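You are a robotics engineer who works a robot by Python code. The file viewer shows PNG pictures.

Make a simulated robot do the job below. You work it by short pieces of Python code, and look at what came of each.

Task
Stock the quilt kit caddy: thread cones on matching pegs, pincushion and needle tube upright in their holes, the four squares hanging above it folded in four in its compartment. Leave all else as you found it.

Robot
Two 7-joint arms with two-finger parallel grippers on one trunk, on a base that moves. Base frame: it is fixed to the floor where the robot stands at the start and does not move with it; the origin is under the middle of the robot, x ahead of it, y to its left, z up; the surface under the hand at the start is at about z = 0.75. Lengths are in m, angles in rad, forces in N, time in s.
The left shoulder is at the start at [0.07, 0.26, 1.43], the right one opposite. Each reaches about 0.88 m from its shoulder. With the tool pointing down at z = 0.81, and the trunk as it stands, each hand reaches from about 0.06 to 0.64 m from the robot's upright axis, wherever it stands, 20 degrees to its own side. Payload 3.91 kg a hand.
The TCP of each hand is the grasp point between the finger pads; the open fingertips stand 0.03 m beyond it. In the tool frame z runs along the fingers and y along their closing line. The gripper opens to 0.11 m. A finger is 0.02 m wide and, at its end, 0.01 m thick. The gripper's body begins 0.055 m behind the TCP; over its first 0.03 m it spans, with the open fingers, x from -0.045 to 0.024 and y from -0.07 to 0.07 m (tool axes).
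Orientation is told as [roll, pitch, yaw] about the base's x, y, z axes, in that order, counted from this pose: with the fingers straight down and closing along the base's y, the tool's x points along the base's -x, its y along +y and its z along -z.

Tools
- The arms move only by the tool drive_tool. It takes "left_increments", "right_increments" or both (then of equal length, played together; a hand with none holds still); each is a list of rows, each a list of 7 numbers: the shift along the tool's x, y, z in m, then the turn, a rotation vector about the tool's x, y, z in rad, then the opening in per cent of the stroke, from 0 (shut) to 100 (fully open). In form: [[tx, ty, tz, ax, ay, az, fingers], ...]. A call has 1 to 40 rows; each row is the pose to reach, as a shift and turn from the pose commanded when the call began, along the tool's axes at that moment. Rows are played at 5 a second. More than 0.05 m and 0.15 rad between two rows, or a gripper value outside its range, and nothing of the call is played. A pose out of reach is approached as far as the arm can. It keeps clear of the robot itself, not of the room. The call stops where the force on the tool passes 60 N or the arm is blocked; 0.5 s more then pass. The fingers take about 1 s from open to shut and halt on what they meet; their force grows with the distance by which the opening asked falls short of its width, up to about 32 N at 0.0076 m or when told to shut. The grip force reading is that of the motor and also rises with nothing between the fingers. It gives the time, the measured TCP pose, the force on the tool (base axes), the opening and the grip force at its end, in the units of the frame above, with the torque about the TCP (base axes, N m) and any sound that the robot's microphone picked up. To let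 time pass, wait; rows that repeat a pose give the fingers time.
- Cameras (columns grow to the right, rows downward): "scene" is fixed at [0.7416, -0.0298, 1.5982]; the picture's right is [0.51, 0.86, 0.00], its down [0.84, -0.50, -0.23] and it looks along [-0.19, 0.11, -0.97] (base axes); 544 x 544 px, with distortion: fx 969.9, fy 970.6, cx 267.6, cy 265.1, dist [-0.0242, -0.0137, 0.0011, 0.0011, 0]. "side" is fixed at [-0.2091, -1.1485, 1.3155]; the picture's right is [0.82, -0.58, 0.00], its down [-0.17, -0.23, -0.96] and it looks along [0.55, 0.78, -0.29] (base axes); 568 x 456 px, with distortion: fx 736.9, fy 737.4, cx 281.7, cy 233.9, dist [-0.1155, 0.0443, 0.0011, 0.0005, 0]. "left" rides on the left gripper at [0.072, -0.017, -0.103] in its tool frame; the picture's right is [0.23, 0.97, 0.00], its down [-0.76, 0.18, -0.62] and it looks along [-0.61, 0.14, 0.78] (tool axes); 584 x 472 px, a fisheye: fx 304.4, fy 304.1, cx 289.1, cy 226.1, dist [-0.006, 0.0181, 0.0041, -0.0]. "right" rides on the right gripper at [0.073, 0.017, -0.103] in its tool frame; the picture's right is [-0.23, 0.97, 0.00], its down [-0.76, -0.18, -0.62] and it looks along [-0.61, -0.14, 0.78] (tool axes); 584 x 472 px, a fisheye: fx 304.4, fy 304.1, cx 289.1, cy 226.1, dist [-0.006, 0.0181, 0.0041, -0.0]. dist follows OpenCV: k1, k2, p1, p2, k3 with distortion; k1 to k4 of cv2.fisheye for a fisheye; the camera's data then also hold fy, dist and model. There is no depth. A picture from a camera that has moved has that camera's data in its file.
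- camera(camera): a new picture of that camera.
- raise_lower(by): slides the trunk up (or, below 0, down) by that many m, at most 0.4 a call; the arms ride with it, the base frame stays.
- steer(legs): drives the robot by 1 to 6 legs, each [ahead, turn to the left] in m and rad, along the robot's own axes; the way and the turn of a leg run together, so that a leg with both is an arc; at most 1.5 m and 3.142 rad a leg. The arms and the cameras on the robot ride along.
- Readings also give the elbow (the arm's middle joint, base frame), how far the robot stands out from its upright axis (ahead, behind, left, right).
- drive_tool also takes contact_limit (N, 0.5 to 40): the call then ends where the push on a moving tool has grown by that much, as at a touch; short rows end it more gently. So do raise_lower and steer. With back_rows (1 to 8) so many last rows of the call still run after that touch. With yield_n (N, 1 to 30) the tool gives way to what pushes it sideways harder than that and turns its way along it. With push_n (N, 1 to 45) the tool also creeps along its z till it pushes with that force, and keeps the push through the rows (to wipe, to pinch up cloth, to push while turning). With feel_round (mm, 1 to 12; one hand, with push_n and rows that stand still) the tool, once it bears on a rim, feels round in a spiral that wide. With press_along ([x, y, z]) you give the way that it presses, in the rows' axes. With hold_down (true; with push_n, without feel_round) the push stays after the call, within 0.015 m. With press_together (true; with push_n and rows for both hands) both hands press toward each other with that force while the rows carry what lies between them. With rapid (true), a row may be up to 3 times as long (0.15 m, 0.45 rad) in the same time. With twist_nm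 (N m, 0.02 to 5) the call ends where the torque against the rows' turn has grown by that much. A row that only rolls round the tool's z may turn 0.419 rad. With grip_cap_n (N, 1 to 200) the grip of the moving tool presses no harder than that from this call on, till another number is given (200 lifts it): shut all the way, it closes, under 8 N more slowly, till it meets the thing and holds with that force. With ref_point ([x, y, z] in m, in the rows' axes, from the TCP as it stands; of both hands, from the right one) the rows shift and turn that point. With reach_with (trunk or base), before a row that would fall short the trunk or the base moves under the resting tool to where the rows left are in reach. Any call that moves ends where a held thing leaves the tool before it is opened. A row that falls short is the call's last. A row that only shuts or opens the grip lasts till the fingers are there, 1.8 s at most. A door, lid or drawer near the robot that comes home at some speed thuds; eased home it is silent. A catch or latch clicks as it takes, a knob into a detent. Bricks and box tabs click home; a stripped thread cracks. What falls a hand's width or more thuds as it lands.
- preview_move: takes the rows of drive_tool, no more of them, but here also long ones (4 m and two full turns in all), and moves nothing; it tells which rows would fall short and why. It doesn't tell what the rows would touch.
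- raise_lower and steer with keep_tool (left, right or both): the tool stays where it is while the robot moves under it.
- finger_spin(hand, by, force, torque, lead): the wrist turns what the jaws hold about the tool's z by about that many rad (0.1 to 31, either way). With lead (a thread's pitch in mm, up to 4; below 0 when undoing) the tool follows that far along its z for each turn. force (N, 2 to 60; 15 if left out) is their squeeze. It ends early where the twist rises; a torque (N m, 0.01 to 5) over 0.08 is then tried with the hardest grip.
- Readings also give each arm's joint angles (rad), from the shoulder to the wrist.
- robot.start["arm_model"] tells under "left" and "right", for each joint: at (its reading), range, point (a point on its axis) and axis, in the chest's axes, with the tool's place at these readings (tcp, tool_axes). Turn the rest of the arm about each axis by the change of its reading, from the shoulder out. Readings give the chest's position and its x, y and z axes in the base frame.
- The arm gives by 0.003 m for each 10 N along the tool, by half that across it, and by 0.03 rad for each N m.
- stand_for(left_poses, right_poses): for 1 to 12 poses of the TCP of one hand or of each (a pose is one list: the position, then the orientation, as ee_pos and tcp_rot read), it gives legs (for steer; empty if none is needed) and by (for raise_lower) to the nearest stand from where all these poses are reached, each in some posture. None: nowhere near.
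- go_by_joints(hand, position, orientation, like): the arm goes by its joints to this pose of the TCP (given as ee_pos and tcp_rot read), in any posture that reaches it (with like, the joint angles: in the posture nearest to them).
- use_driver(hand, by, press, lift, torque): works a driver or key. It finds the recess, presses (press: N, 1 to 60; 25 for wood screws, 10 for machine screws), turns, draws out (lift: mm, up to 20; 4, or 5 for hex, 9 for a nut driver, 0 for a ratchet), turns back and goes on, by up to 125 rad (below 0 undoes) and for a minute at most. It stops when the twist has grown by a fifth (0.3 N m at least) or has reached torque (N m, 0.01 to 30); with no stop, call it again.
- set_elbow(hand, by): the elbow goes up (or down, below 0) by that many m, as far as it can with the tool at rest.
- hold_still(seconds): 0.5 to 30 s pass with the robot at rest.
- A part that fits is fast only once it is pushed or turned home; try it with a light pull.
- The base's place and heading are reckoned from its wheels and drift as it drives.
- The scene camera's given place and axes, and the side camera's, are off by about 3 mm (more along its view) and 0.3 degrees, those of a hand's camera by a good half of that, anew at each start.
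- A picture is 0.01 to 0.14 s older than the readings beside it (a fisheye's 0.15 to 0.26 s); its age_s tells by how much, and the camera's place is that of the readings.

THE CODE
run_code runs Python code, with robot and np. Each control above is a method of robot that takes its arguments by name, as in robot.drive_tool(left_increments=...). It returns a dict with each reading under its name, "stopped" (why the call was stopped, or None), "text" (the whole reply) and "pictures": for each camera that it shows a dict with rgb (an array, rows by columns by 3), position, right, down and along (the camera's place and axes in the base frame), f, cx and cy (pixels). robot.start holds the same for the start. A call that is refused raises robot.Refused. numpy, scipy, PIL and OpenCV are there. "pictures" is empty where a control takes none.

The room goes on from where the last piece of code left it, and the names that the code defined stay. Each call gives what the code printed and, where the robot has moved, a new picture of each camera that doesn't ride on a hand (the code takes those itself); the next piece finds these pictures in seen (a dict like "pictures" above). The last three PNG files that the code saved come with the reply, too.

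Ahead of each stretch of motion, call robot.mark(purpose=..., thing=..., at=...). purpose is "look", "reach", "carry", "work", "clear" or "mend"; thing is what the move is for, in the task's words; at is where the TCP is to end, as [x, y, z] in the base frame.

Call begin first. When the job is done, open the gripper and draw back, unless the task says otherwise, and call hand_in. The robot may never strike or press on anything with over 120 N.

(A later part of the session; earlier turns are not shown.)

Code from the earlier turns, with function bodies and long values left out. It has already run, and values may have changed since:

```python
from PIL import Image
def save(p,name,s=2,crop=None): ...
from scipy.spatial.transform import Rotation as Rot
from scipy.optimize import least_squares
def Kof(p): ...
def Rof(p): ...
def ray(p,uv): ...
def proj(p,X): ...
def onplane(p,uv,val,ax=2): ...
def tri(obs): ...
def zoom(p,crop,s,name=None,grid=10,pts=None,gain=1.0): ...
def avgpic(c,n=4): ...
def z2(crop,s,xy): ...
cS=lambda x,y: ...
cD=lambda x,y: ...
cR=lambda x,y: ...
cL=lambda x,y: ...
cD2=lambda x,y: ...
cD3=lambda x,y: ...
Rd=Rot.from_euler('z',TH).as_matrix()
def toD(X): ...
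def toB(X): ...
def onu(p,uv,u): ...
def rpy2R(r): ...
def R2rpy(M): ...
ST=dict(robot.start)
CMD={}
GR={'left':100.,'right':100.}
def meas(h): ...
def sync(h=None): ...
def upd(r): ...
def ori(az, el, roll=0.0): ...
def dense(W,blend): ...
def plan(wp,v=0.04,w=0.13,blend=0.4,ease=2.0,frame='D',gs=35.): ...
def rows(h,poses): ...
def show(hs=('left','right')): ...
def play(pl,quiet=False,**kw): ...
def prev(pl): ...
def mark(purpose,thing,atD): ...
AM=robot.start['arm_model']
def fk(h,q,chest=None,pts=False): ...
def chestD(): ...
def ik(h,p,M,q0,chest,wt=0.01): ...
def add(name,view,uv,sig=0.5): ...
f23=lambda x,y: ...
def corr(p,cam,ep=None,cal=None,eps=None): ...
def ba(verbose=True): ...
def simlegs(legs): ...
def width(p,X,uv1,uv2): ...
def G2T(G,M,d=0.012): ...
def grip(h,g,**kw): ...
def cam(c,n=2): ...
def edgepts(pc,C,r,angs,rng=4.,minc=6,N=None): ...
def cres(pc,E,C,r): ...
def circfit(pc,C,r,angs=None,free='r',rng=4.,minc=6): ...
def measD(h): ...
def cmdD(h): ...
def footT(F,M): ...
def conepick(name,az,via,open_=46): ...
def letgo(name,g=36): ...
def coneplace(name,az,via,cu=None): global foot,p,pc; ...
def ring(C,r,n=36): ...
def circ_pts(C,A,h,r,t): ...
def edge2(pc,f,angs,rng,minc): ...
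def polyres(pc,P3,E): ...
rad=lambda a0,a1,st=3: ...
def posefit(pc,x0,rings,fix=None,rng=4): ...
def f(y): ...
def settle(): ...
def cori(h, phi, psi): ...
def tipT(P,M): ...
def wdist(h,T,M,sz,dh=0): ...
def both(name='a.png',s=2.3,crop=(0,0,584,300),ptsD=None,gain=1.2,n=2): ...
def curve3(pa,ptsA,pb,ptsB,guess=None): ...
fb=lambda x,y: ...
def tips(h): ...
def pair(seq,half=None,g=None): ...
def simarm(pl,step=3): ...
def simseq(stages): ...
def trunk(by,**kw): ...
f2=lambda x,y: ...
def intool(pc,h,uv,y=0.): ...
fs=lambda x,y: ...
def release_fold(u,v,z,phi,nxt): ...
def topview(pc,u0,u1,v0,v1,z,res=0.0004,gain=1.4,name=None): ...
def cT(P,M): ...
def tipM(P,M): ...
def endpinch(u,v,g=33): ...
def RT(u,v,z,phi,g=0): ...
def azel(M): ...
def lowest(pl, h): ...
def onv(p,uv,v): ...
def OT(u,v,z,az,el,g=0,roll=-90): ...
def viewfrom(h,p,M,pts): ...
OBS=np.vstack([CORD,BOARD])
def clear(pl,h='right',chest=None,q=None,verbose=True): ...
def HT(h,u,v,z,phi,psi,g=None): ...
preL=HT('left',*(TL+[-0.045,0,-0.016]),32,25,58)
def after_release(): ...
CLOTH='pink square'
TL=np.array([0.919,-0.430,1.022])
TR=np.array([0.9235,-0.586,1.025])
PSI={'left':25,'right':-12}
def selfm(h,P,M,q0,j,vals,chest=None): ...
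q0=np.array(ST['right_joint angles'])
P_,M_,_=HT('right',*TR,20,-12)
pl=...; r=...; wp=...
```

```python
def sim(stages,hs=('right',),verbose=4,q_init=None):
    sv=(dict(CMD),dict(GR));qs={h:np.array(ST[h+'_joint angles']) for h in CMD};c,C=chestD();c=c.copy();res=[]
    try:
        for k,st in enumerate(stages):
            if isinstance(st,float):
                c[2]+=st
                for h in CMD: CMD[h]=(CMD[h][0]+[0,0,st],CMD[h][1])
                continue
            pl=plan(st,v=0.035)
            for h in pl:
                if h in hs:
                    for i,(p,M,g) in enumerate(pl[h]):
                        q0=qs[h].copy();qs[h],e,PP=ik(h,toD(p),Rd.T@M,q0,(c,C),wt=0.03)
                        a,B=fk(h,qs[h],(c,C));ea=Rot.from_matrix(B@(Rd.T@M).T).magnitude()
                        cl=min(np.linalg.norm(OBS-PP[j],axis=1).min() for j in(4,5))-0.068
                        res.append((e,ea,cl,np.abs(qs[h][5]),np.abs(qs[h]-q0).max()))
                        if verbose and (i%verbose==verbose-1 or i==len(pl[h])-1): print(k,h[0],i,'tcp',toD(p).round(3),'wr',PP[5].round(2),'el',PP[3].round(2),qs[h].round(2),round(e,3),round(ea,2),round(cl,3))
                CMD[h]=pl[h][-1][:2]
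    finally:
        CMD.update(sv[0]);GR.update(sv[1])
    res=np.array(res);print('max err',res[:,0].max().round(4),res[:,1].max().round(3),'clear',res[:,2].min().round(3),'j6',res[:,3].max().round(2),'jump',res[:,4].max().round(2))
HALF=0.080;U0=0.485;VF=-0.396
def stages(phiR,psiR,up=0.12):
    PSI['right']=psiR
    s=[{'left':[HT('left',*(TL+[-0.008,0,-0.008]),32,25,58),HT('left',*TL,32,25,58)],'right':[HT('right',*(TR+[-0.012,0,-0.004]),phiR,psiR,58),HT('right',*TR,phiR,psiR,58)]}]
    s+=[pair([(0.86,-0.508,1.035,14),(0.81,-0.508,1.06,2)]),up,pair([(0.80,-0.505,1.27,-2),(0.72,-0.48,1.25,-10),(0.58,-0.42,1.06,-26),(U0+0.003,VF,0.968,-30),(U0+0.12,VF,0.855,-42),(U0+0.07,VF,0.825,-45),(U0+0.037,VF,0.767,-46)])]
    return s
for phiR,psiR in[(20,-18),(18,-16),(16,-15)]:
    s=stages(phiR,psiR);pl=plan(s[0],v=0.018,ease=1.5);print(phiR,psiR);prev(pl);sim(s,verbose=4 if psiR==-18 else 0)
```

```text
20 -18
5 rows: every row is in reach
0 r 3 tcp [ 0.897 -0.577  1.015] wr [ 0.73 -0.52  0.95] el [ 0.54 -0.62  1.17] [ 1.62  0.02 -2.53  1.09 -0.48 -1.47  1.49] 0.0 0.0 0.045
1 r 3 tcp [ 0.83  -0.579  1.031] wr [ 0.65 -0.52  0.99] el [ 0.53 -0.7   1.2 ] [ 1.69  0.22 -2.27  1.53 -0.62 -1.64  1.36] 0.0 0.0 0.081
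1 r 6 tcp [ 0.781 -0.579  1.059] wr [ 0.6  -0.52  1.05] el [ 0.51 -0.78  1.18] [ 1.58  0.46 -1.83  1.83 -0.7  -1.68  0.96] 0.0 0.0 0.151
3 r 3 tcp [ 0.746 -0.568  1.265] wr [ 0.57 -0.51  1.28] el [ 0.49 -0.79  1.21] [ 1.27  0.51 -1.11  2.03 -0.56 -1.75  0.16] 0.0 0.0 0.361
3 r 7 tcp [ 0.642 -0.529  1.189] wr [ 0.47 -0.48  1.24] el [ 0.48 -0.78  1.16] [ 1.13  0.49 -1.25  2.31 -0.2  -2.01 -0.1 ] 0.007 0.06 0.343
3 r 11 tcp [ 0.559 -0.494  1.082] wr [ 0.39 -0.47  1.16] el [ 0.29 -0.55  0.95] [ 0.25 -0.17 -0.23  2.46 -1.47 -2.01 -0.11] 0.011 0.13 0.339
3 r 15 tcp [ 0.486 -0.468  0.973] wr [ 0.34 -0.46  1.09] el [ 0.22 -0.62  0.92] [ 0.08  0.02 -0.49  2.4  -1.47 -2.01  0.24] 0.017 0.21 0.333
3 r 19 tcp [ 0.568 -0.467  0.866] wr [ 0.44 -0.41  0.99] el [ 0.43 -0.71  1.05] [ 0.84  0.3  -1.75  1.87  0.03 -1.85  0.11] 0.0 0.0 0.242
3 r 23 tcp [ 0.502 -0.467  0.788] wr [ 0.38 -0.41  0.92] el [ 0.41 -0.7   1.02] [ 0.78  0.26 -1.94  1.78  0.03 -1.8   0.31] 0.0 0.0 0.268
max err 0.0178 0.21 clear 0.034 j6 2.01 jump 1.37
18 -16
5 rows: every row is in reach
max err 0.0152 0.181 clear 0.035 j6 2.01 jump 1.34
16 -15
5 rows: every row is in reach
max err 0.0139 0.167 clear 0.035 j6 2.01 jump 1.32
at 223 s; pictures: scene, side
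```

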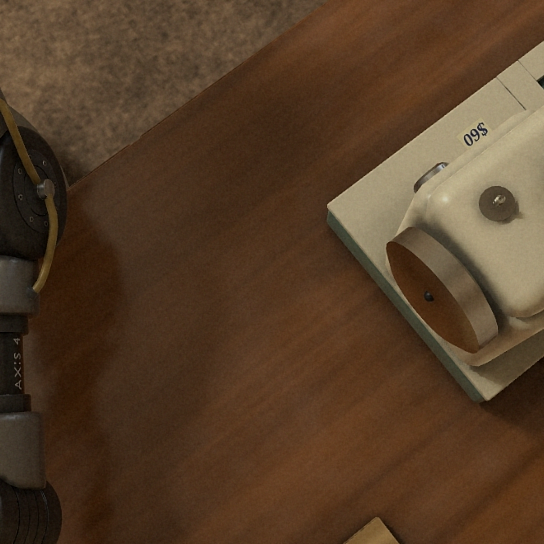

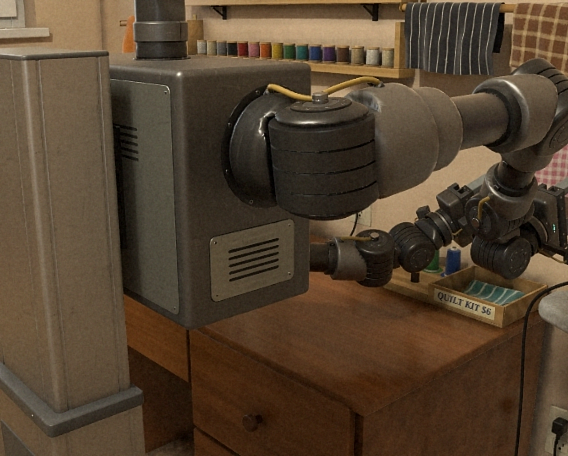

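```python
def stages(phiR,psiR,up=0.24):
    PSI['right']=psiR
    s=[{'left':[HT('left',*(TL+[-0.008,0,-0.008]),32,25,58),HT('left',*TL,32,25,58)],'right':[HT('right',*(TR+[-0.012,0,-0.004]),phiR,psiR,58),HT('right',*TR,phiR,psiR,58)]}]
    s+=[pair([(0.86,-0.508,1.035,14),(0.81,-0.508,1.05,2)]),up,pair([(0.75,-0.49,1.22,-8),(0.60,-0.425,1.05,-26),(U0+0.003,VF,0.968,-32),(U0+0.12,VF,0.855,-44),(U0+0.07,VF,0.825,-45),(U0+0.037,VF,0.767,-47)])]
    return s
s=stages(18,-16);sim(s,verbose=3);sim(s,hs=('left',),verbose=3)
```

```text
0 r 2 tcp [ 0.889 -0.578  1.014] wr [ 0.72 -0.53  0.96] el [ 0.54 -0.63  1.19] [ 1.66  0.03 -2.55  1.17 -0.5  -1.46  1.52] 0.0 0.0 0.042
0 r 3 tcp [ 0.896 -0.578  1.016] wr [ 0.72 -0.53  0.96] el [ 0.54 -0.63  1.18] [ 1.66  0.03 -2.57  1.15 -0.47 -1.44  1.49] 0.0 0.0 0.043
1 r 2 tcp [ 0.853 -0.579  1.024] wr [ 0.68 -0.53  0.98] el [ 0.54 -0.67  1.21] [ 1.71  0.14 -2.44  1.41 -0.55 -1.57  1.45] 0.0 0.0 0.058
1 r 5 tcp [ 0.788 -0.58   1.046] wr [ 0.61 -0.53  1.04] el [ 0.52 -0.76  1.2 ] [ 1.67  0.41 -2.02  1.8  -0.67 -1.64  1.11] 0.0 0.0 0.133
1 r 6 tcp [ 0.781 -0.58   1.049] wr [ 0.6  -0.53  1.04] el [ 0.51 -0.77  1.19] [ 1.64  0.45 -1.95  1.83 -0.68 -1.65  1.04] 0.0 0.0 0.142
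3 r 2 tcp [ 0.735 -0.566  1.239] wr [ 0.55 -0.51  1.26] el [ 0.5  -0.79  1.36] [ 1.42  0.5  -1.76  1.96 -0.62 -1.74  0.81] 0.0 0.0 0.345
3 r 5 tcp [ 0.667 -0.538  1.165] wr [ 0.49 -0.49  1.21] el [ 0.48 -0.78  1.29] [ 1.19  0.48 -1.69  2.06 -0.52 -1.88  0.63] 0.0 0.0 0.343
3 r 8 tcp [ 0.599 -0.509  1.092] wr [ 0.43 -0.46  1.16] el [ 0.46 -0.75  1.23] [ 1.02  0.41 -1.72  2.08 -0.47 -1.98  0.61] 0.0 0.0 0.34
3 r 11 tcp [ 0.523 -0.483  1.026] wr [ 0.37 -0.44  1.12] el [ 0.48 -0.71  1.23] [ 1.09  0.26 -2.16  2.08 -0.01 -2.01  0.57] 0.006 0.04 0.345
3 r 14 tcp [ 0.507 -0.468  0.945] wr [ 0.36 -0.42  1.05] el [ 0.45 -0.68  1.18] [ 0.93  0.21 -2.14  1.87  0.01 -1.91  0.53] 0.0 0.0 0.326
3 r 17 tcp [ 0.568 -0.468  0.866] wr [ 0.44 -0.42  0.99] el [ 0.42 -0.68  1.15] [ 0.8   0.22 -1.92  1.51 -0.03 -1.54  0.35] 0.0 0.0 0.257
3 r 20 tcp [ 0.507 -0.468  0.796] wr [ 0.38 -0.42  0.93] el [ 0.4  -0.66  1.12] [ 0.7   0.15 -2.08  1.37  0.03 -1.48  0.46] 0.0 0.0 0.278
3 r 21 tcp [ 0.502 -0.468  0.788] wr [ 0.38 -0.42  0.92] el [ 0.39 -0.66  1.12] [ 0.69  0.15 -2.09  1.35  0.04 -1.47  0.46] 0.0 0.0 0.28
max err 0.0088 0.064 clear 0.035 j6 2.01 jump 0.27
0 l 2 tcp [ 0.891 -0.417  1.003] wr [ 0.75 -0.34  0.91] el [ 0.47 -0.2   0.95] [ 0.84 -0.18 -0.62  0.71  0.27  0.5  -1.44] 0.0 0.0 0.19
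0 l 3 tcp [ 0.896 -0.417  1.008] wr [ 0.75 -0.34  0.92] el [ 0.48 -0.2   0.96] [ 0.86 -0.18 -0.61  0.69  0.27  0.5  -1.43] 0.0 0.0 0.192
1 l 2 tcp [ 0.854 -0.416  1.021] wr [ 0.69 -0.34  0.96] el [ 0.44 -0.16  0.91] [ 0.7  -0.09 -0.64  1.22  0.23 -0.01 -1.45] 0.0 0.0 0.202
1 l 5 tcp [ 0.789 -0.415  1.046] wr [ 0.62 -0.33  1.04] el [ 0.41 -0.16  0.88] [ 0.6  -0.09 -0.63  1.66  0.23 -0.61 -1.46] 0.0 0.0 0.249
1 l 6 tcp [ 0.783 -0.415  1.049] wr [ 0.61 -0.33  1.04] el [ 0.41 -0.16  0.88] [ 0.59 -0.09 -0.63  1.69  0.24 -0.66 -1.47] 0.0 0.0 0.254
3 l 2 tcp [ 0.737 -0.401  1.239] wr [ 0.57 -0.32  1.26] el [ 0.37 -0.15  1.09] [ 0.45 -0.06 -0.65  1.84  0.28 -0.78 -1.48] 0.0 0.0 0.421
3 l 5 tcp [ 0.669 -0.373  1.164] wr [ 0.5  -0.29  1.21] el [ 0.3  -0.12  1.06] [ 0.24  0.01 -0.68  2.    0.33 -0.86 -1.49] 0.0 0.0 0.426
3 l 8 tcp [ 0.601 -0.344  1.091] wr [ 0.44 -0.26  1.16] el [ 0.22 -0.08  1.04] [ 0.04  0.11 -0.71  2.09  0.34 -0.85 -1.45] 0.0 0.0 0.44
3 l 11 tcp [ 0.524 -0.319  1.025] wr [ 0.37 -0.24  1.11] el [ 0.15 -0.04  1.05] [-0.17  0.2  -0.73  2.14  0.36 -0.75 -1.43] 0.0 0.0 0.469
3 l 14 tcp [ 0.508 -0.303  0.944] wr [ 0.37 -0.22  1.05] el [ 0.14 -0.01  1.05] [-0.19  0.27 -0.72  1.97  0.24 -0.66 -1.21] 0.0 0.0 0.457
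3 l 17 tcp [ 0.569 -0.303  0.865] wr [ 0.45 -0.22  0.99] el [ 0.21 -0.03  1.05] [-0.01  0.23 -0.65  1.63 -0.01 -0.6  -0.96] 0.0 0.0 0.392
3 l 20 tcp [ 0.508 -0.303  0.794] wr [ 0.39 -0.22  0.92] el [ 0.17 -0.04  1.04] [-0.11  0.21 -0.69  1.47  0.06 -0.42 -1.  ] 0.0 0.0 0.412
3 l 21 tcp [ 0.503 -0.303  0.787] wr [ 0.39 -0.22  0.91] el [ 0.17 -0.04  1.04] [-0.11  0.2  -0.7   1.45  0.07 -0.4  -1.  ] 0.0 0.0 0.413
max err 0.0 0.0 clear 0.187 j6 0.86 jump 0.23
at 223 s; pictures: none, as the robot has not moved
```

```python
def stages(phiR,psiR,dip,up=0.24):
    PSI['right']=psiR
    s=[{'right':[HT('right',0.872,-0.586,1.04,dip,-10,70),HT('right',0.885,-0.586,1.04,dip+2,psiR,76),HT('right',0.922,-0.589,1.04,phiR,psiR,76)]}]
    s+=[{'left':[HT('left',*TL,32,25,58)],'right':[HT('right',0.926,-0.589,1.03,phiR,psiR,0)]}]
    s+=[pair([(0.86,-0.508,1.05,12),(0.81,-0.508,1.06,2)]),up,pair([(0.75,-0.49,1.22,-8),(0.60,-0.425,1.05,-26),(U0+0.003,VF,0.968,-32),(U0+0.12,VF,0.855,-44),(U0+0.07,VF,0.825,-45),(U0+0.037,VF,0.767,-47)])]
    return s
for phiR,psiR,dip in[(14,6,4),(14,6,-3)]:
    s=stages(phiR,psiR,dip);pl=plan(s[0],v=0.025,w=0.1);prev(pl);clear(pl);sim(s,verbose=2 if dip==4 else 0)
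```

```text
9 rows: right hand would fall short: row 4, 5, 6, 7, 8, 9 (row 4: joint 3 at its end (1 is at the shoulder); short by 0.005 m and 0.07 rad; another posture of the arm reaches the last pose; with reach_with the robot looks for a place from which the rows are in reach)
clear [0.032 0.045 0.062 0.075 0.071 0.064 0.048 0.03  0.024]
0 r 1 tcp [ 0.842 -0.579  1.024] wr [ 0.66 -0.54  0.98] el [ 0.54 -0.66  1.23] [ 1.78  0.12 -2.54  1.51 -0.55 -1.54  1.54] 0.0 0.0 0.06
0 r 3 tcp [ 0.849 -0.585  1.037] wr [ 0.66 -0.58  1.02] el [ 0.52 -0.75  1.21] [ 1.74  0.36 -2.57  1.57  0.76 -1.19  0.22] 0.0 0.0 0.078
0 r 5 tcp [ 0.885 -0.591  1.034] wr [ 0.7  -0.61  0.99] el [ 0.52 -0.75  1.17] [ 1.62  0.35 -2.57  1.29  0.95 -0.93  0.15] 0.0 0.0 0.033
0 r 6 tcp [ 0.893 -0.592  1.033] wr [ 0.71 -0.61  0.99] el [ 0.52 -0.74  1.16] [ 1.59  0.33 -2.57  1.22  0.96 -0.91  0.16] 0.0 0.0 0.024
1 r 1 tcp [ 0.895 -0.592  1.028] wr [ 0.71 -0.61  0.98] el [ 0.52 -0.74  1.15] [ 1.57  0.33 -2.56  1.2   0.96 -0.91  0.17] 0.0 0.0 0.019
1 r 3 tcp [ 0.897 -0.592  1.023] wr [ 0.71 -0.61  0.98] el [ 0.52 -0.74  1.15] [ 1.56  0.32 -2.56  1.18  0.95 -0.9   0.18] 0.0 0.0 0.014
2 r 1 tcp [ 0.877 -0.592  1.029] wr [ 0.69 -0.61  0.99] el [ 0.52 -0.75  1.16] [ 1.59  0.36 -2.57  1.3   1.03 -0.93  0.07] 0.0 0.0 0.027
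2 r 3 tcp [ 0.834 -0.591  1.043] wr [ 0.65 -0.61  1.01] el [ 0.51 -0.77  1.18] [ 1.64  0.42 -2.57  1.53  1.18 -0.98 -0.15] 0.0 0.0 0.064
2 r 5 tcp [ 0.787 -0.591  1.057] wr [ 0.6  -0.61  1.05] el [ 0.49 -0.8   1.21] [ 1.75  0.51 -2.57  1.84  1.12 -1.06 -0.21] 0.0 0.0 0.126
2 r 6 tcp [ 0.78  -0.591  1.059] wr [ 0.59 -0.61  1.05] el [ 0.49 -0.81  1.22] [ 1.78  0.53 -2.56  1.88  1.09 -1.07 -0.2 ] 0.0 0.0 0.136
4 r 1 tcp [ 0.76  -0.585  1.273] wr [ 0.57 -0.6   1.28] el [ 0.49 -0.81  1.44] [ 1.73  0.52 -2.57  1.94  1.17 -1.1  -0.3 ] 0.0 0.0 0.331
4 r 3 tcp [ 0.718 -0.571  1.223] wr [ 0.53 -0.59  1.25] el [ 0.5 -0.8  1.4] [ 1.59  0.49 -2.55  2.03  1.42 -1.15 -0.57] 0.0 0.0 0.318
4 r 5 tcp [ 0.675 -0.553  1.175] wr [ 0.49 -0.57  1.22] el [ 0.46 -0.82  1.28] [ 1.18  0.58 -2.1   2.11  1.47 -1.09 -1.05] 0.0 0.0 0.319
4 r 7 tcp [ 0.632 -0.534  1.128] wr [ 0.45 -0.55  1.19] el [ 0.39 -0.8   1.18] [ 0.79  0.55 -1.72  2.16  1.47 -1.02 -1.4 ] 0.0 0.0 0.333
4 r 9 tcp [ 0.588 -0.516  1.082] wr [ 0.41 -0.54  1.16] el [ 0.33 -0.77  1.11] [ 0.51  0.47 -1.52  2.18  1.47 -0.96 -1.61] 0.0 0.0 0.341
4 r 11 tcp [ 0.539 -0.499  1.039] wr [ 0.37 -0.52  1.13] el [ 0.27 -0.75  1.08] [ 0.31  0.41 -1.46  2.17  1.47 -0.87 -1.71] 0.0 0.0 0.358
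4 r 13 tcp [ 0.49  -0.485  0.997] wr [ 0.33 -0.5   1.09] el [ 0.23 -0.74  1.06] [ 0.18  0.39 -1.48  2.14  1.47 -0.78 -1.7 ] 0.0 0.0 0.378
4 r 15 tcp [ 0.512 -0.479  0.94 ] wr [ 0.36 -0.5   1.05] el [ 0.25 -0.75  1.07] [ 0.25  0.41 -1.48  1.93  1.2  -0.9  -1.33] 0.0 0.0 0.331
4 r 17 tcp [ 0.56  -0.479  0.894] wr [ 0.42 -0.5   1.02] el [ 0.27 -0.75  1.08] [ 0.3   0.42 -1.34  1.73  0.72 -0.93 -0.93] 0.0 0.0 0.265
4 r 19 tcp [ 0.537 -0.479  0.845] wr [ 0.4  -0.5   0.98] el [ 0.25 -0.74  1.07] [ 0.24  0.4  -1.33  1.62  0.63 -0.86 -0.84] 0.0 0.0 0.262
4 r 21 tcp [ 0.506 -0.479  0.796] wr [ 0.38 -0.5   0.93] el [ 0.23 -0.73  1.06] [ 0.19  0.37 -1.36  1.49  0.63 -0.76 -0.78] 0.0 0.0 0.275
4 r 22 tcp [ 0.502 -0.479  0.789] wr [ 0.37 -0.5   0.93] el [ 0.23 -0.73  1.06] [ 0.18  0.36 -1.36  1.46  0.62 -0.74 -0.77] 0.0 0.0 0.277
max err 0.0005 0.006 clear 0.014 j6 1.63 jump 1.2
11 rows: every row is in reach
clear [0.032 0.044 0.061 0.078 0.087 0.085 0.077 0.068 0.048 0.03  0.024]
max err 0.0001 0.002 clear 0.014 j6 1.63 jump 0.73
at 223 s; pictures: scene, side
```

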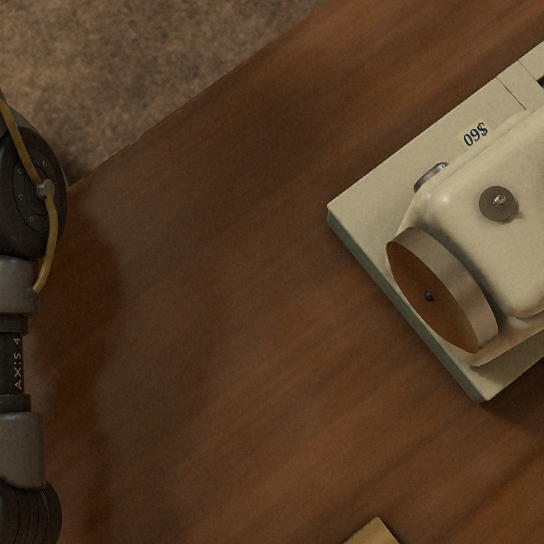

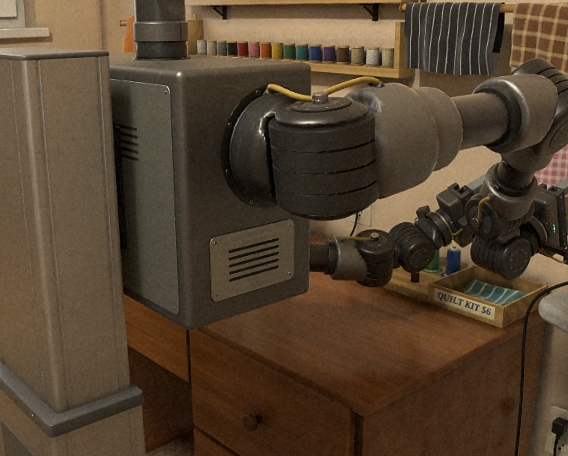

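```python
PSI={'left':25,'right':2};TR=np.array([0.9225,-0.584,1.042])
wp={'right':[HT('right',0.872,-0.585,1.036,-3,-10,70),HT('right',0.885,-0.584,1.030,0,2,76),HT('right',*(TR+[-0.014,0,-0.008]),14,2,76),HT('right',*TR,15,2,76)],
    'left':[preL,HT('left',*(TL+[-0.035,0,-0.015]),32,25,58),HT('left',*(TL+[-0.008,0,-0.008]),32,25,58),HT('left',*TL,32,25,58)]}
pl=plan(wp,v=0.018,w=0.1,ease=1.5);r=prev(pl);assert 'every row' in r['text'] and clear(pl)>0.015
play(pl)
PC=both('a.png',s=2.0,crop=(100,0,500,300),gain=1.2)
```

```text
11 rows: every row is in reach
clear [0.033 0.046 0.061 0.076 0.084 0.078 0.068 0.057 0.036 0.028 0.028]
>> left joints allow a turn about the tool's z of: [2.269, -1.92] | right joints allow a turn about the tool's z of: [4.887, -3.142] | stops so far: 1
right tcpD [ 0.8944 -0.5854  1.0342] az/el [ 2.2 15. ] err [ 0.9 -0.3 -0. ] F [-0.26  0.34 -0.2 ] w 0.0832 gf 0.1 elb [ 0.522 -0.737  1.142] q [ 1.54  0.33 -2.46  1.2   0.97 -0.95  0.06]
left tcpD [ 0.896  -0.4173  1.0087] az/el [-28.7  28.6] err [0.1 0.1 1.1] F [-0.75  0.41  0.  ] w 0.0627 gf 0.0 elb [ 0.476 -0.198  0.956] q [ 0.86 -0.18 -0.61  0.7   0.27  0.49 -1.43]
t 225.8 chest [ 0.1045 -0.3561  1.1782] stopped None
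at 226 s; pictures: scene, side, a.png
```

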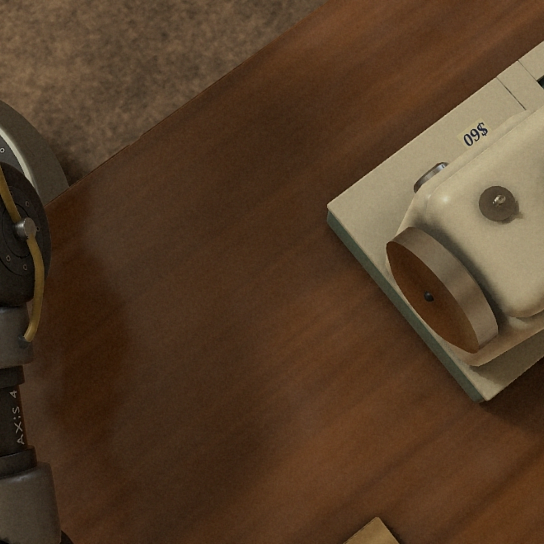

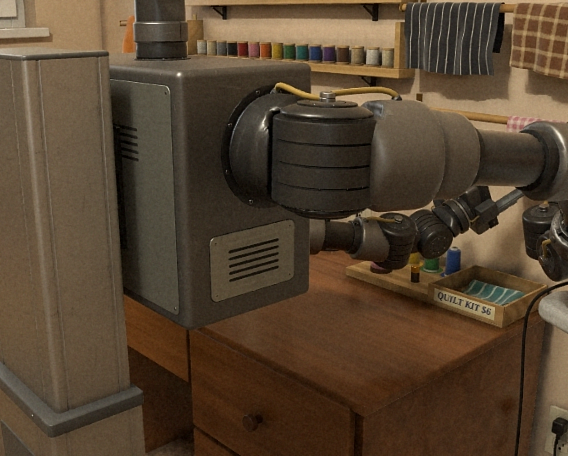

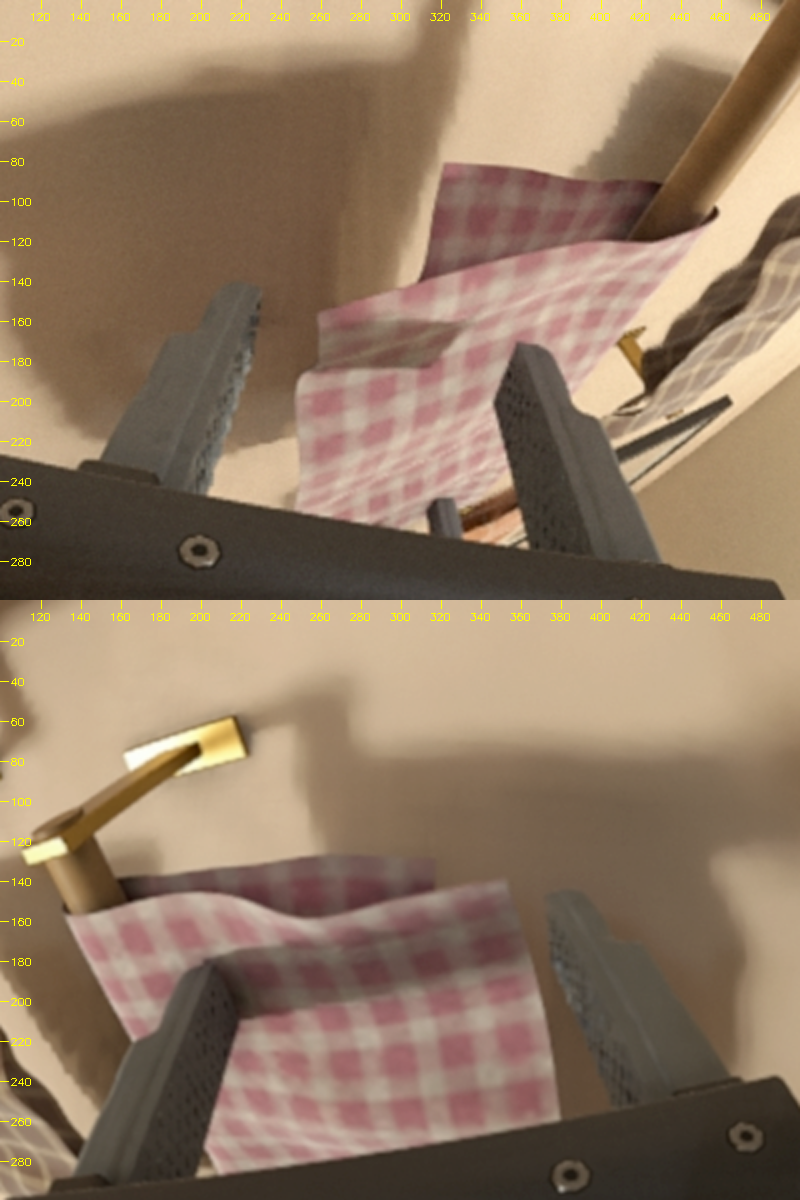

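```python
settle();pr,prc=cam('right',2);pq,pqc=cam('left',2)
H=np.array([(0.906,-0.608,1.007),(0.912,-0.5937,1.0035),(0.912,-0.5777,1.001),(0.910,-0.555,0.999)])
p,M=meas('right');w=0.0416
pad=np.array([p+M@np.array([x,w,z]) for x in(-0.01,0.01) for z in(0.03,0.02,0.01,0.0)])
print(proj(prc,toB(H)).round(0));print(toD(pad).round(3))
a=zoom(pr,(280,110,440,270),5,pts=np.vstack([proj(prc,toB(H)),proj(prc,pad)]),gain=1.2)
H2=np.array([(0.912,-0.397,0.9965),(0.912,-0.42,0.997),(0.913,-0.433,0.9977)])
p,M=meas('left');pad=np.array([p+M@np.array([x,-0.0314,z]) for x in(-0.01,0.01) for z in(0.03,0.02,0.01,0.0)])
b=zoom(pq,(180,110,340,270),5,pts=np.vstack([proj(pqc,toB(H2)),proj(pqc,pad)]),gain=1.2)
Image.fromarray(np.hstack([a,b])).save('a.png')
```

```text
[[348. 147.]
 [362. 170.]
 [370. 199.]
 [376. 238.]]
[[ 0.934 -0.574  1.001]
 [ 0.924 -0.575  0.999]
 [ 0.915 -0.575  0.996]
 [ 0.905 -0.575  0.994]
 [ 0.935 -0.594  1.002]
 [ 0.925 -0.595  0.999]
 [ 0.915 -0.595  0.996]
 [ 0.906 -0.595  0.994]]
at 227 s; pictures: scene, side, a.png
```

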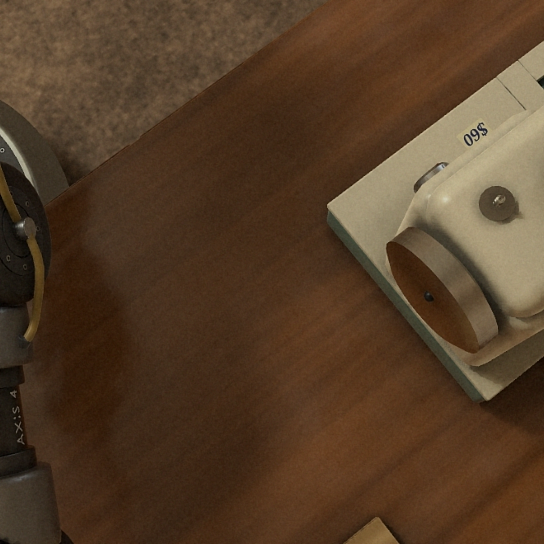

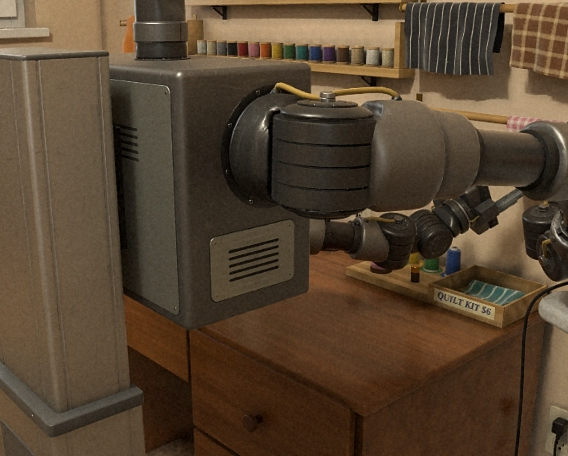

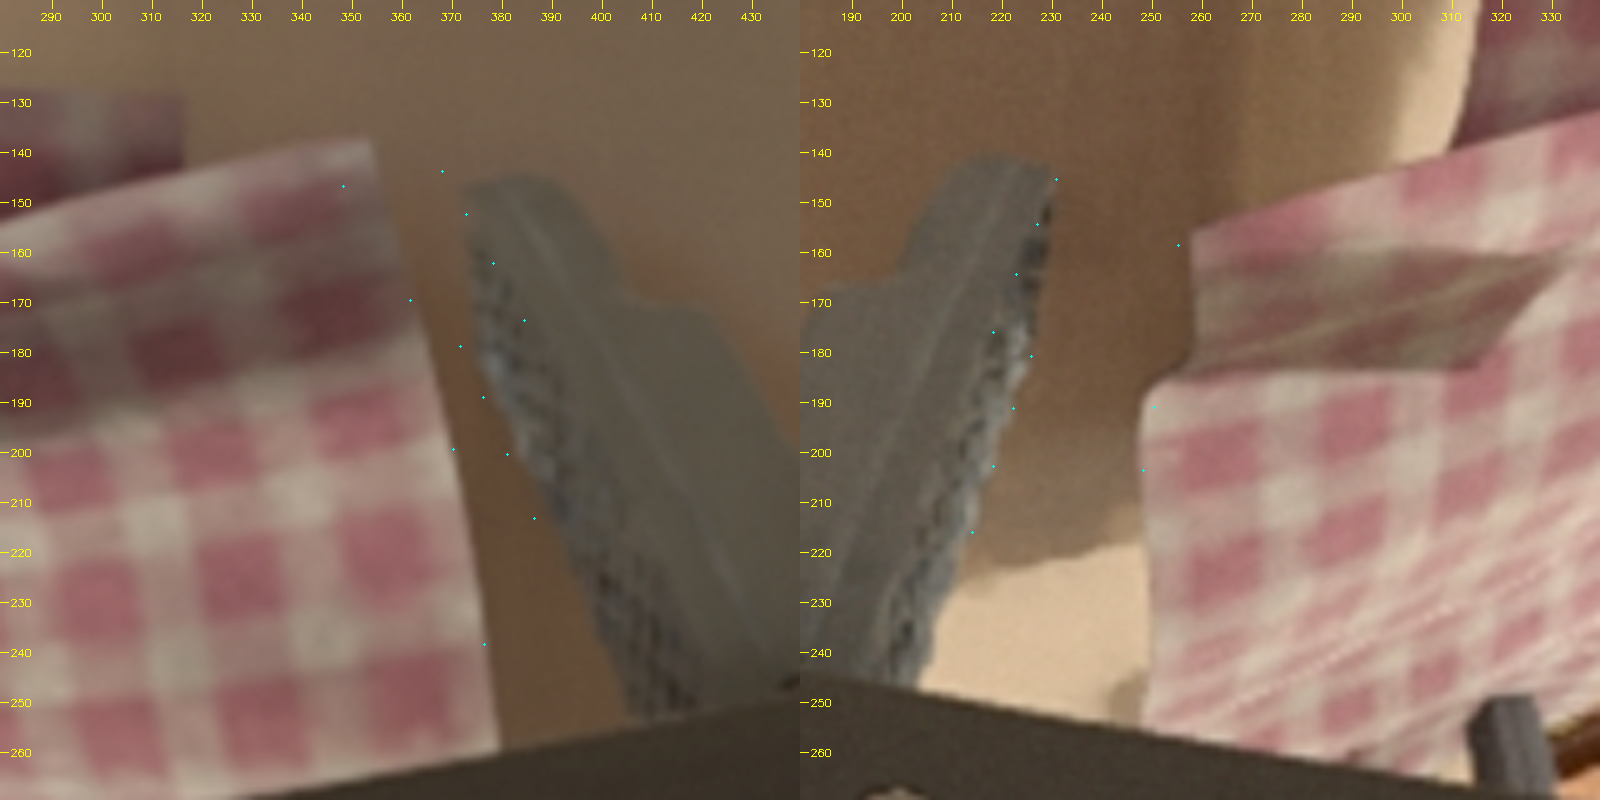

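```python
grip(['left','right'],0)
PC=both('a.png',s=2.0,crop=(100,0,500,300),gain=1.2)
```

```text
>> left joints allow a turn about the tool's z of: [2.269, -1.92] | right joints allow a turn about the tool's z of: [4.887, -3.142] | stops so far: 1
left tcpD [ 0.8958 -0.4176  1.0077] az/el [-28.7  28.6] err [-0.1 -0.3  0.1] F [-0.33  0.55  0.4 ] w 0.0015 gf 32.0 elb [ 0.476 -0.198  0.955] q [ 0.86 -0.18 -0.62  0.7   0.27  0.49 -1.43]
right tcpD [ 0.8944 -0.5855  1.0341] az/el [ 2.2 14.8] err [ 0.9 -0.4 -0.1] F [ 0.15  0.38 -0.3 ] w 0.0023 gf 4.2 elb [ 0.522 -0.738  1.142] q [ 1.54  0.33 -2.45  1.21  0.96 -0.95  0.06]
t 232.1 chest [ 0.1047 -0.3561  1.1782] stopped None
at 232 s; pictures: scene, side, a.png
```

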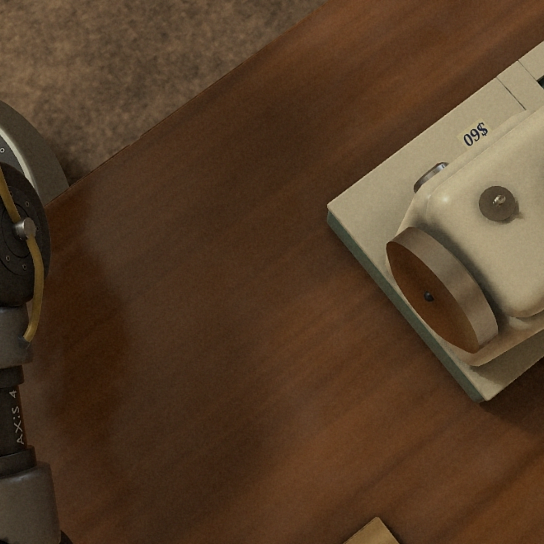

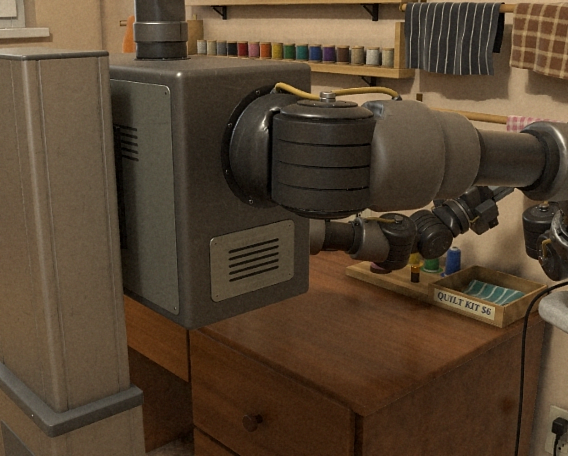

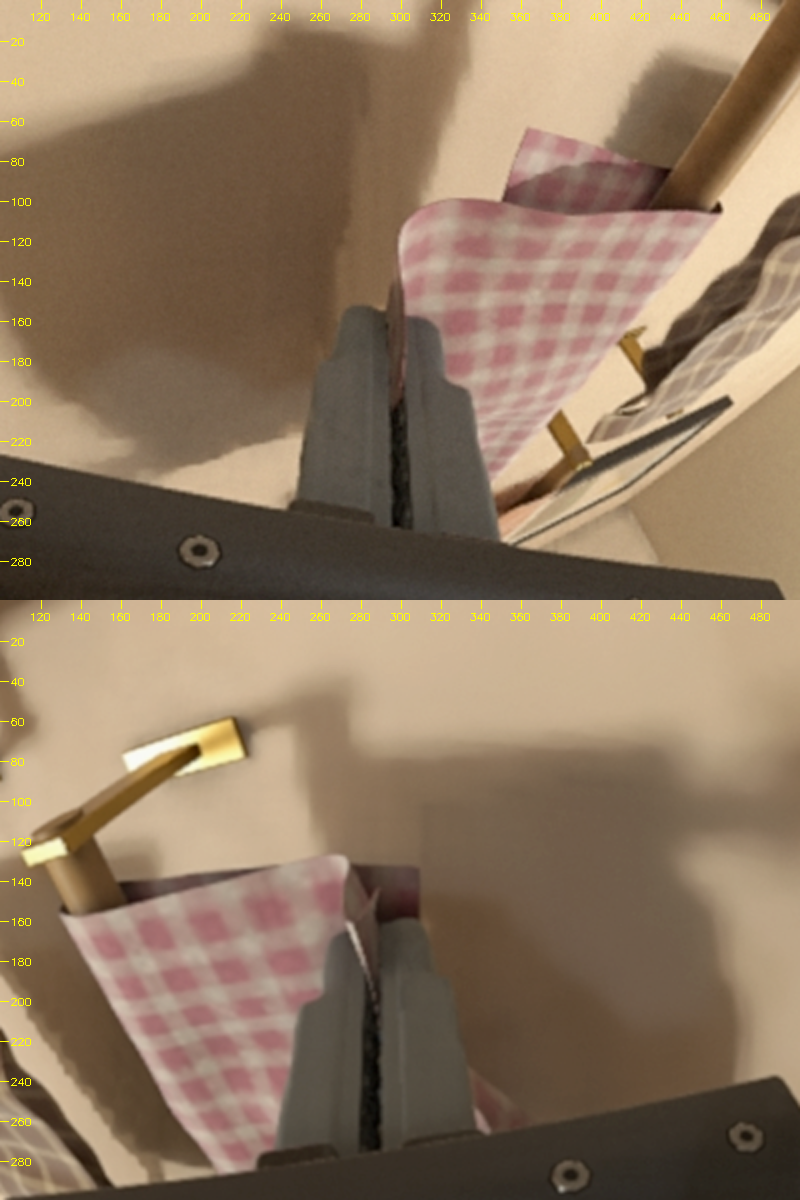

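```python
HALF=0.079;GR['left']=GR['right']=0
pl=plan(pair([(0.865,-0.507,1.045,16),(0.81,-0.507,1.055,2)]),v=0.025,w=0.1);r=prev(pl);assert 'every row' in r['text'] and clear(pl)>0.015
mark('carry',CLOTH,pair([(U0+0.003,VF,0.968,-32)])['left'][0][0])
play(pl)
assert ST['left_width']>0.0008 and ST['right_width']>0.0008 and not ST['stopped']
r=trunk(0.24);settle();show()
PC=both('a.png',s=1.6,crop=(0,0,584,330),gain=1.2)
```

```text
8 rows: every row is in reach
clear [0.029 0.031 0.037 0.049 0.056 0.071 0.082 0.086]
>> left joints allow a turn about the tool's z of: [3.491, -0.524] | right joints allow a turn about the tool's z of: [4.712, -2.618] | stops so far: 1
left tcpD [ 0.7835 -0.4148  1.0546] az/el [-25.1   2. ] err [0.6 0.6 0.5] F [-0.38  0.15  0.3 ] w 0.0015 gf 32.2 elb [ 0.416 -0.158  0.884] q [ 0.6  -0.08 -0.64  1.69  0.24 -0.67 -1.45]
right tcpD [ 0.7806 -0.5876  1.0537] az/el [2.3 2. ] err [ 0.6 -0.5 -0.3] F [0.04 0.3  0.  ] w 0.0023 gf 4.0 elb [ 0.475 -0.833  1.138] q [ 1.49  0.63 -2.12  1.87  1.06 -1.05 -0.55]
t 234.2 chest [ 0.1048 -0.3562  1.1796] stopped None
left tcpD [ 0.783  -0.4153  1.2942] az/el [-25.2   2. ] err [0.2 0.  0.1] F [-0.14  0.42 -0.6 ] w 0.0015 gf 32.6 elb [ 0.415 -0.161  1.123] q [ 0.6  -0.09 -0.63  1.7   0.24 -0.67 -1.46]
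right tcpD [ 0.7808 -0.5872  1.2935] az/el [2.3 2. ] err [ 0.8 -0.1 -0.5] F [-0.03  0.51 -0.3 ] w 0.0023 gf 4.1 elb [ 0.475 -0.833  1.379] q [ 1.5   0.63 -2.13  1.88  1.06 -1.05 -0.55]
t 238.4 chest [ 0.1049 -0.3562  1.4184] stopped None
at 239 s; pictures: scene, side, a.png
```

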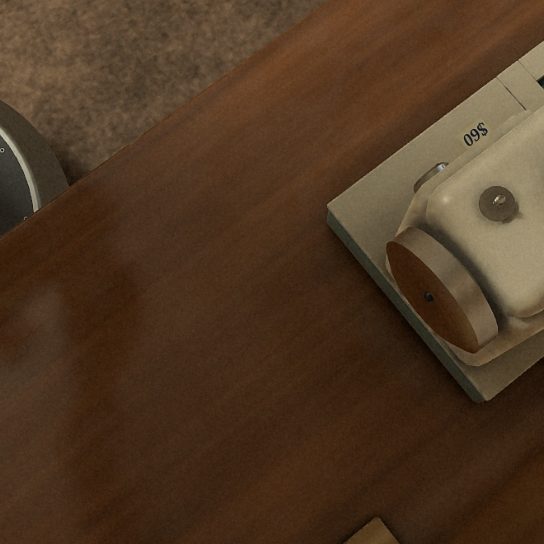

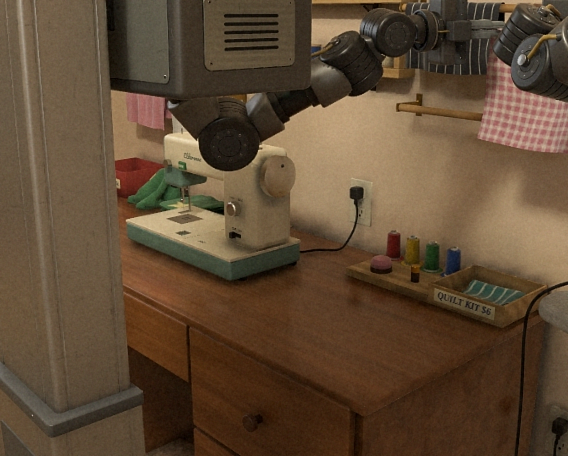

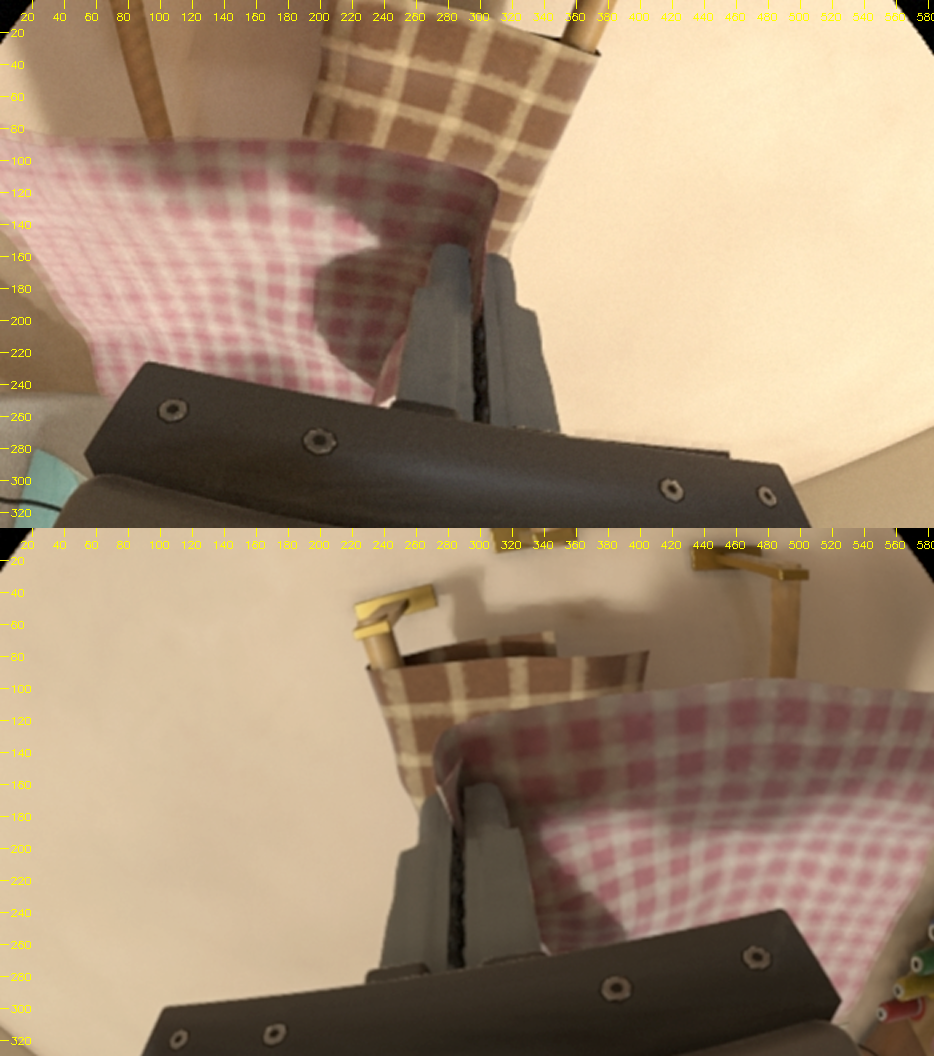

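```python
HALF=0.081;VF=-0.405;U0=0.48
seq=[(0.74,-0.48,1.22,-8),(0.59,-0.425,1.05,-26),(U0+0.003,VF,0.985,-32)]
pl=plan(pair(seq+[(U0+0.003,VF,0.966,-32),(U0+0.12,VF,0.855,-44),(U0+0.07,VF,0.825,-45),(U0+0.037,VF,0.767,-47)]),v=0.035);r=prev(pl)
simarm({'right':pl['right']},3)
```

```text
23 rows: every row is in reach
right 2 tcp [ 0.733 -0.57   1.247] wr [ 0.544 -0.577  1.262] el [ 0.48 -0.82  1.34] [ 1.39  0.58 -2.15  2.    1.38 -1.13 -0.87] 0.0
right 5 tcp [ 0.664 -0.545  1.173] wr [ 0.479 -0.551  1.218] el [ 0.39 -0.78  1.17] [ 0.74  0.5  -1.5   2.14  1.47 -1.02 -1.58] 0.0
right 8 tcp [ 0.595 -0.519  1.099] wr [ 0.419 -0.526  1.17 ] el [ 0.3  -0.73  1.08] [ 0.36  0.36 -1.27  2.19  1.47 -0.91 -1.88] 0.0
right 11 tcp [ 0.516 -0.498  1.035] wr [ 0.349 -0.505  1.126] el [ 0.21 -0.7   1.05] [ 0.1   0.29 -1.25  2.21  1.47 -0.78 -1.96] 0.0
right 14 tcp [ 0.474 -0.487  0.969] wr [ 0.316 -0.494  1.074] el [ 0.17 -0.71  1.05] [ 0.02  0.32 -1.31  2.07  1.37 -0.73 -1.75] 0.0
right 17 tcp [ 0.551 -0.487  0.898] wr [ 0.409 -0.494  1.023] el [ 0.23 -0.72  1.06] [ 0.16  0.34 -1.18  1.75  0.86 -0.91 -1.22] 0.0
right 20 tcp [ 0.514 -0.487  0.819] wr [ 0.382 -0.494  0.956] el [ 0.2  -0.71  1.05] [ 0.08  0.31 -1.16  1.55  0.71 -0.78 -1.05] 0.0
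right 22 tcp [ 0.497 -0.487  0.789] wr [ 0.367 -0.494  0.928] el [ 0.19 -0.7   1.05] [ 0.06  0.3  -1.17  1.46  0.68 -0.72 -1.  ] 0.0
at 240 s; pictures: scene, side
```

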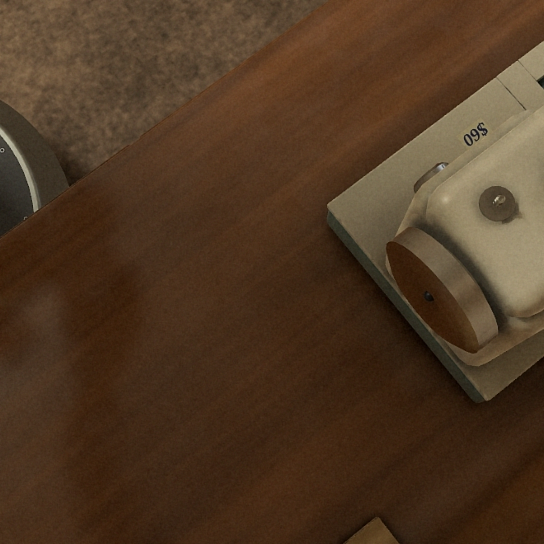

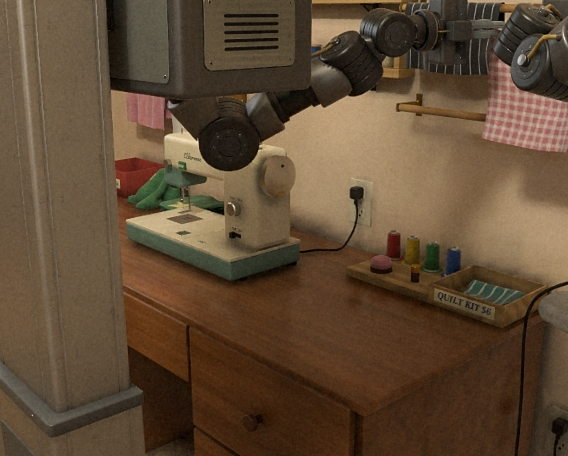

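```python
PCb=PC
pl=plan(pair(seq),v=0.032,ease=3.0);r=prev(pl);assert 'every row' in r['text']
play(pl);settle()
PC=both('a.png',s=1.6,crop=(0,0,584,330),gain=1.2)
p2,pc2=cam('side',1);zoom(p2,(270,220,470,420),4,'b.png',gain=1.3);
```

```text
18 rows: every row is in reach
>> left joints allow a turn about the tool's z of: [1.571, -4.538] | right joints allow a turn about the tool's z of: [4.887, -1.047] | stops so far: 1
left tcpD [ 0.4598 -0.3113  1.    ] az/el [-29.1 -28.7] err [-0.2 -0.   0.6] F [-0.54  0.48  0.1 ] w 0.0015 gf 32.3 elb [ 0.087 -0.028  1.059] q [-0.33  0.23 -0.77  2.19  0.42 -0.68 -1.49]
right tcpD [ 0.4574 -0.488   1.0013] az/el [  2.5 -31.8] err [-0.  -1.   0.4] F [-0.14  0.42 -0.1 ] w 0.0023 gf 3.9 elb [ 0.091 -0.668  1.049] q [-0.23  0.21 -1.02  2.21  1.17 -0.65 -1.97]
t 244.2 chest [ 0.1044 -0.3559  1.4183] stopped None
at 245 s; pictures: scene, side, a.png, b.png
```

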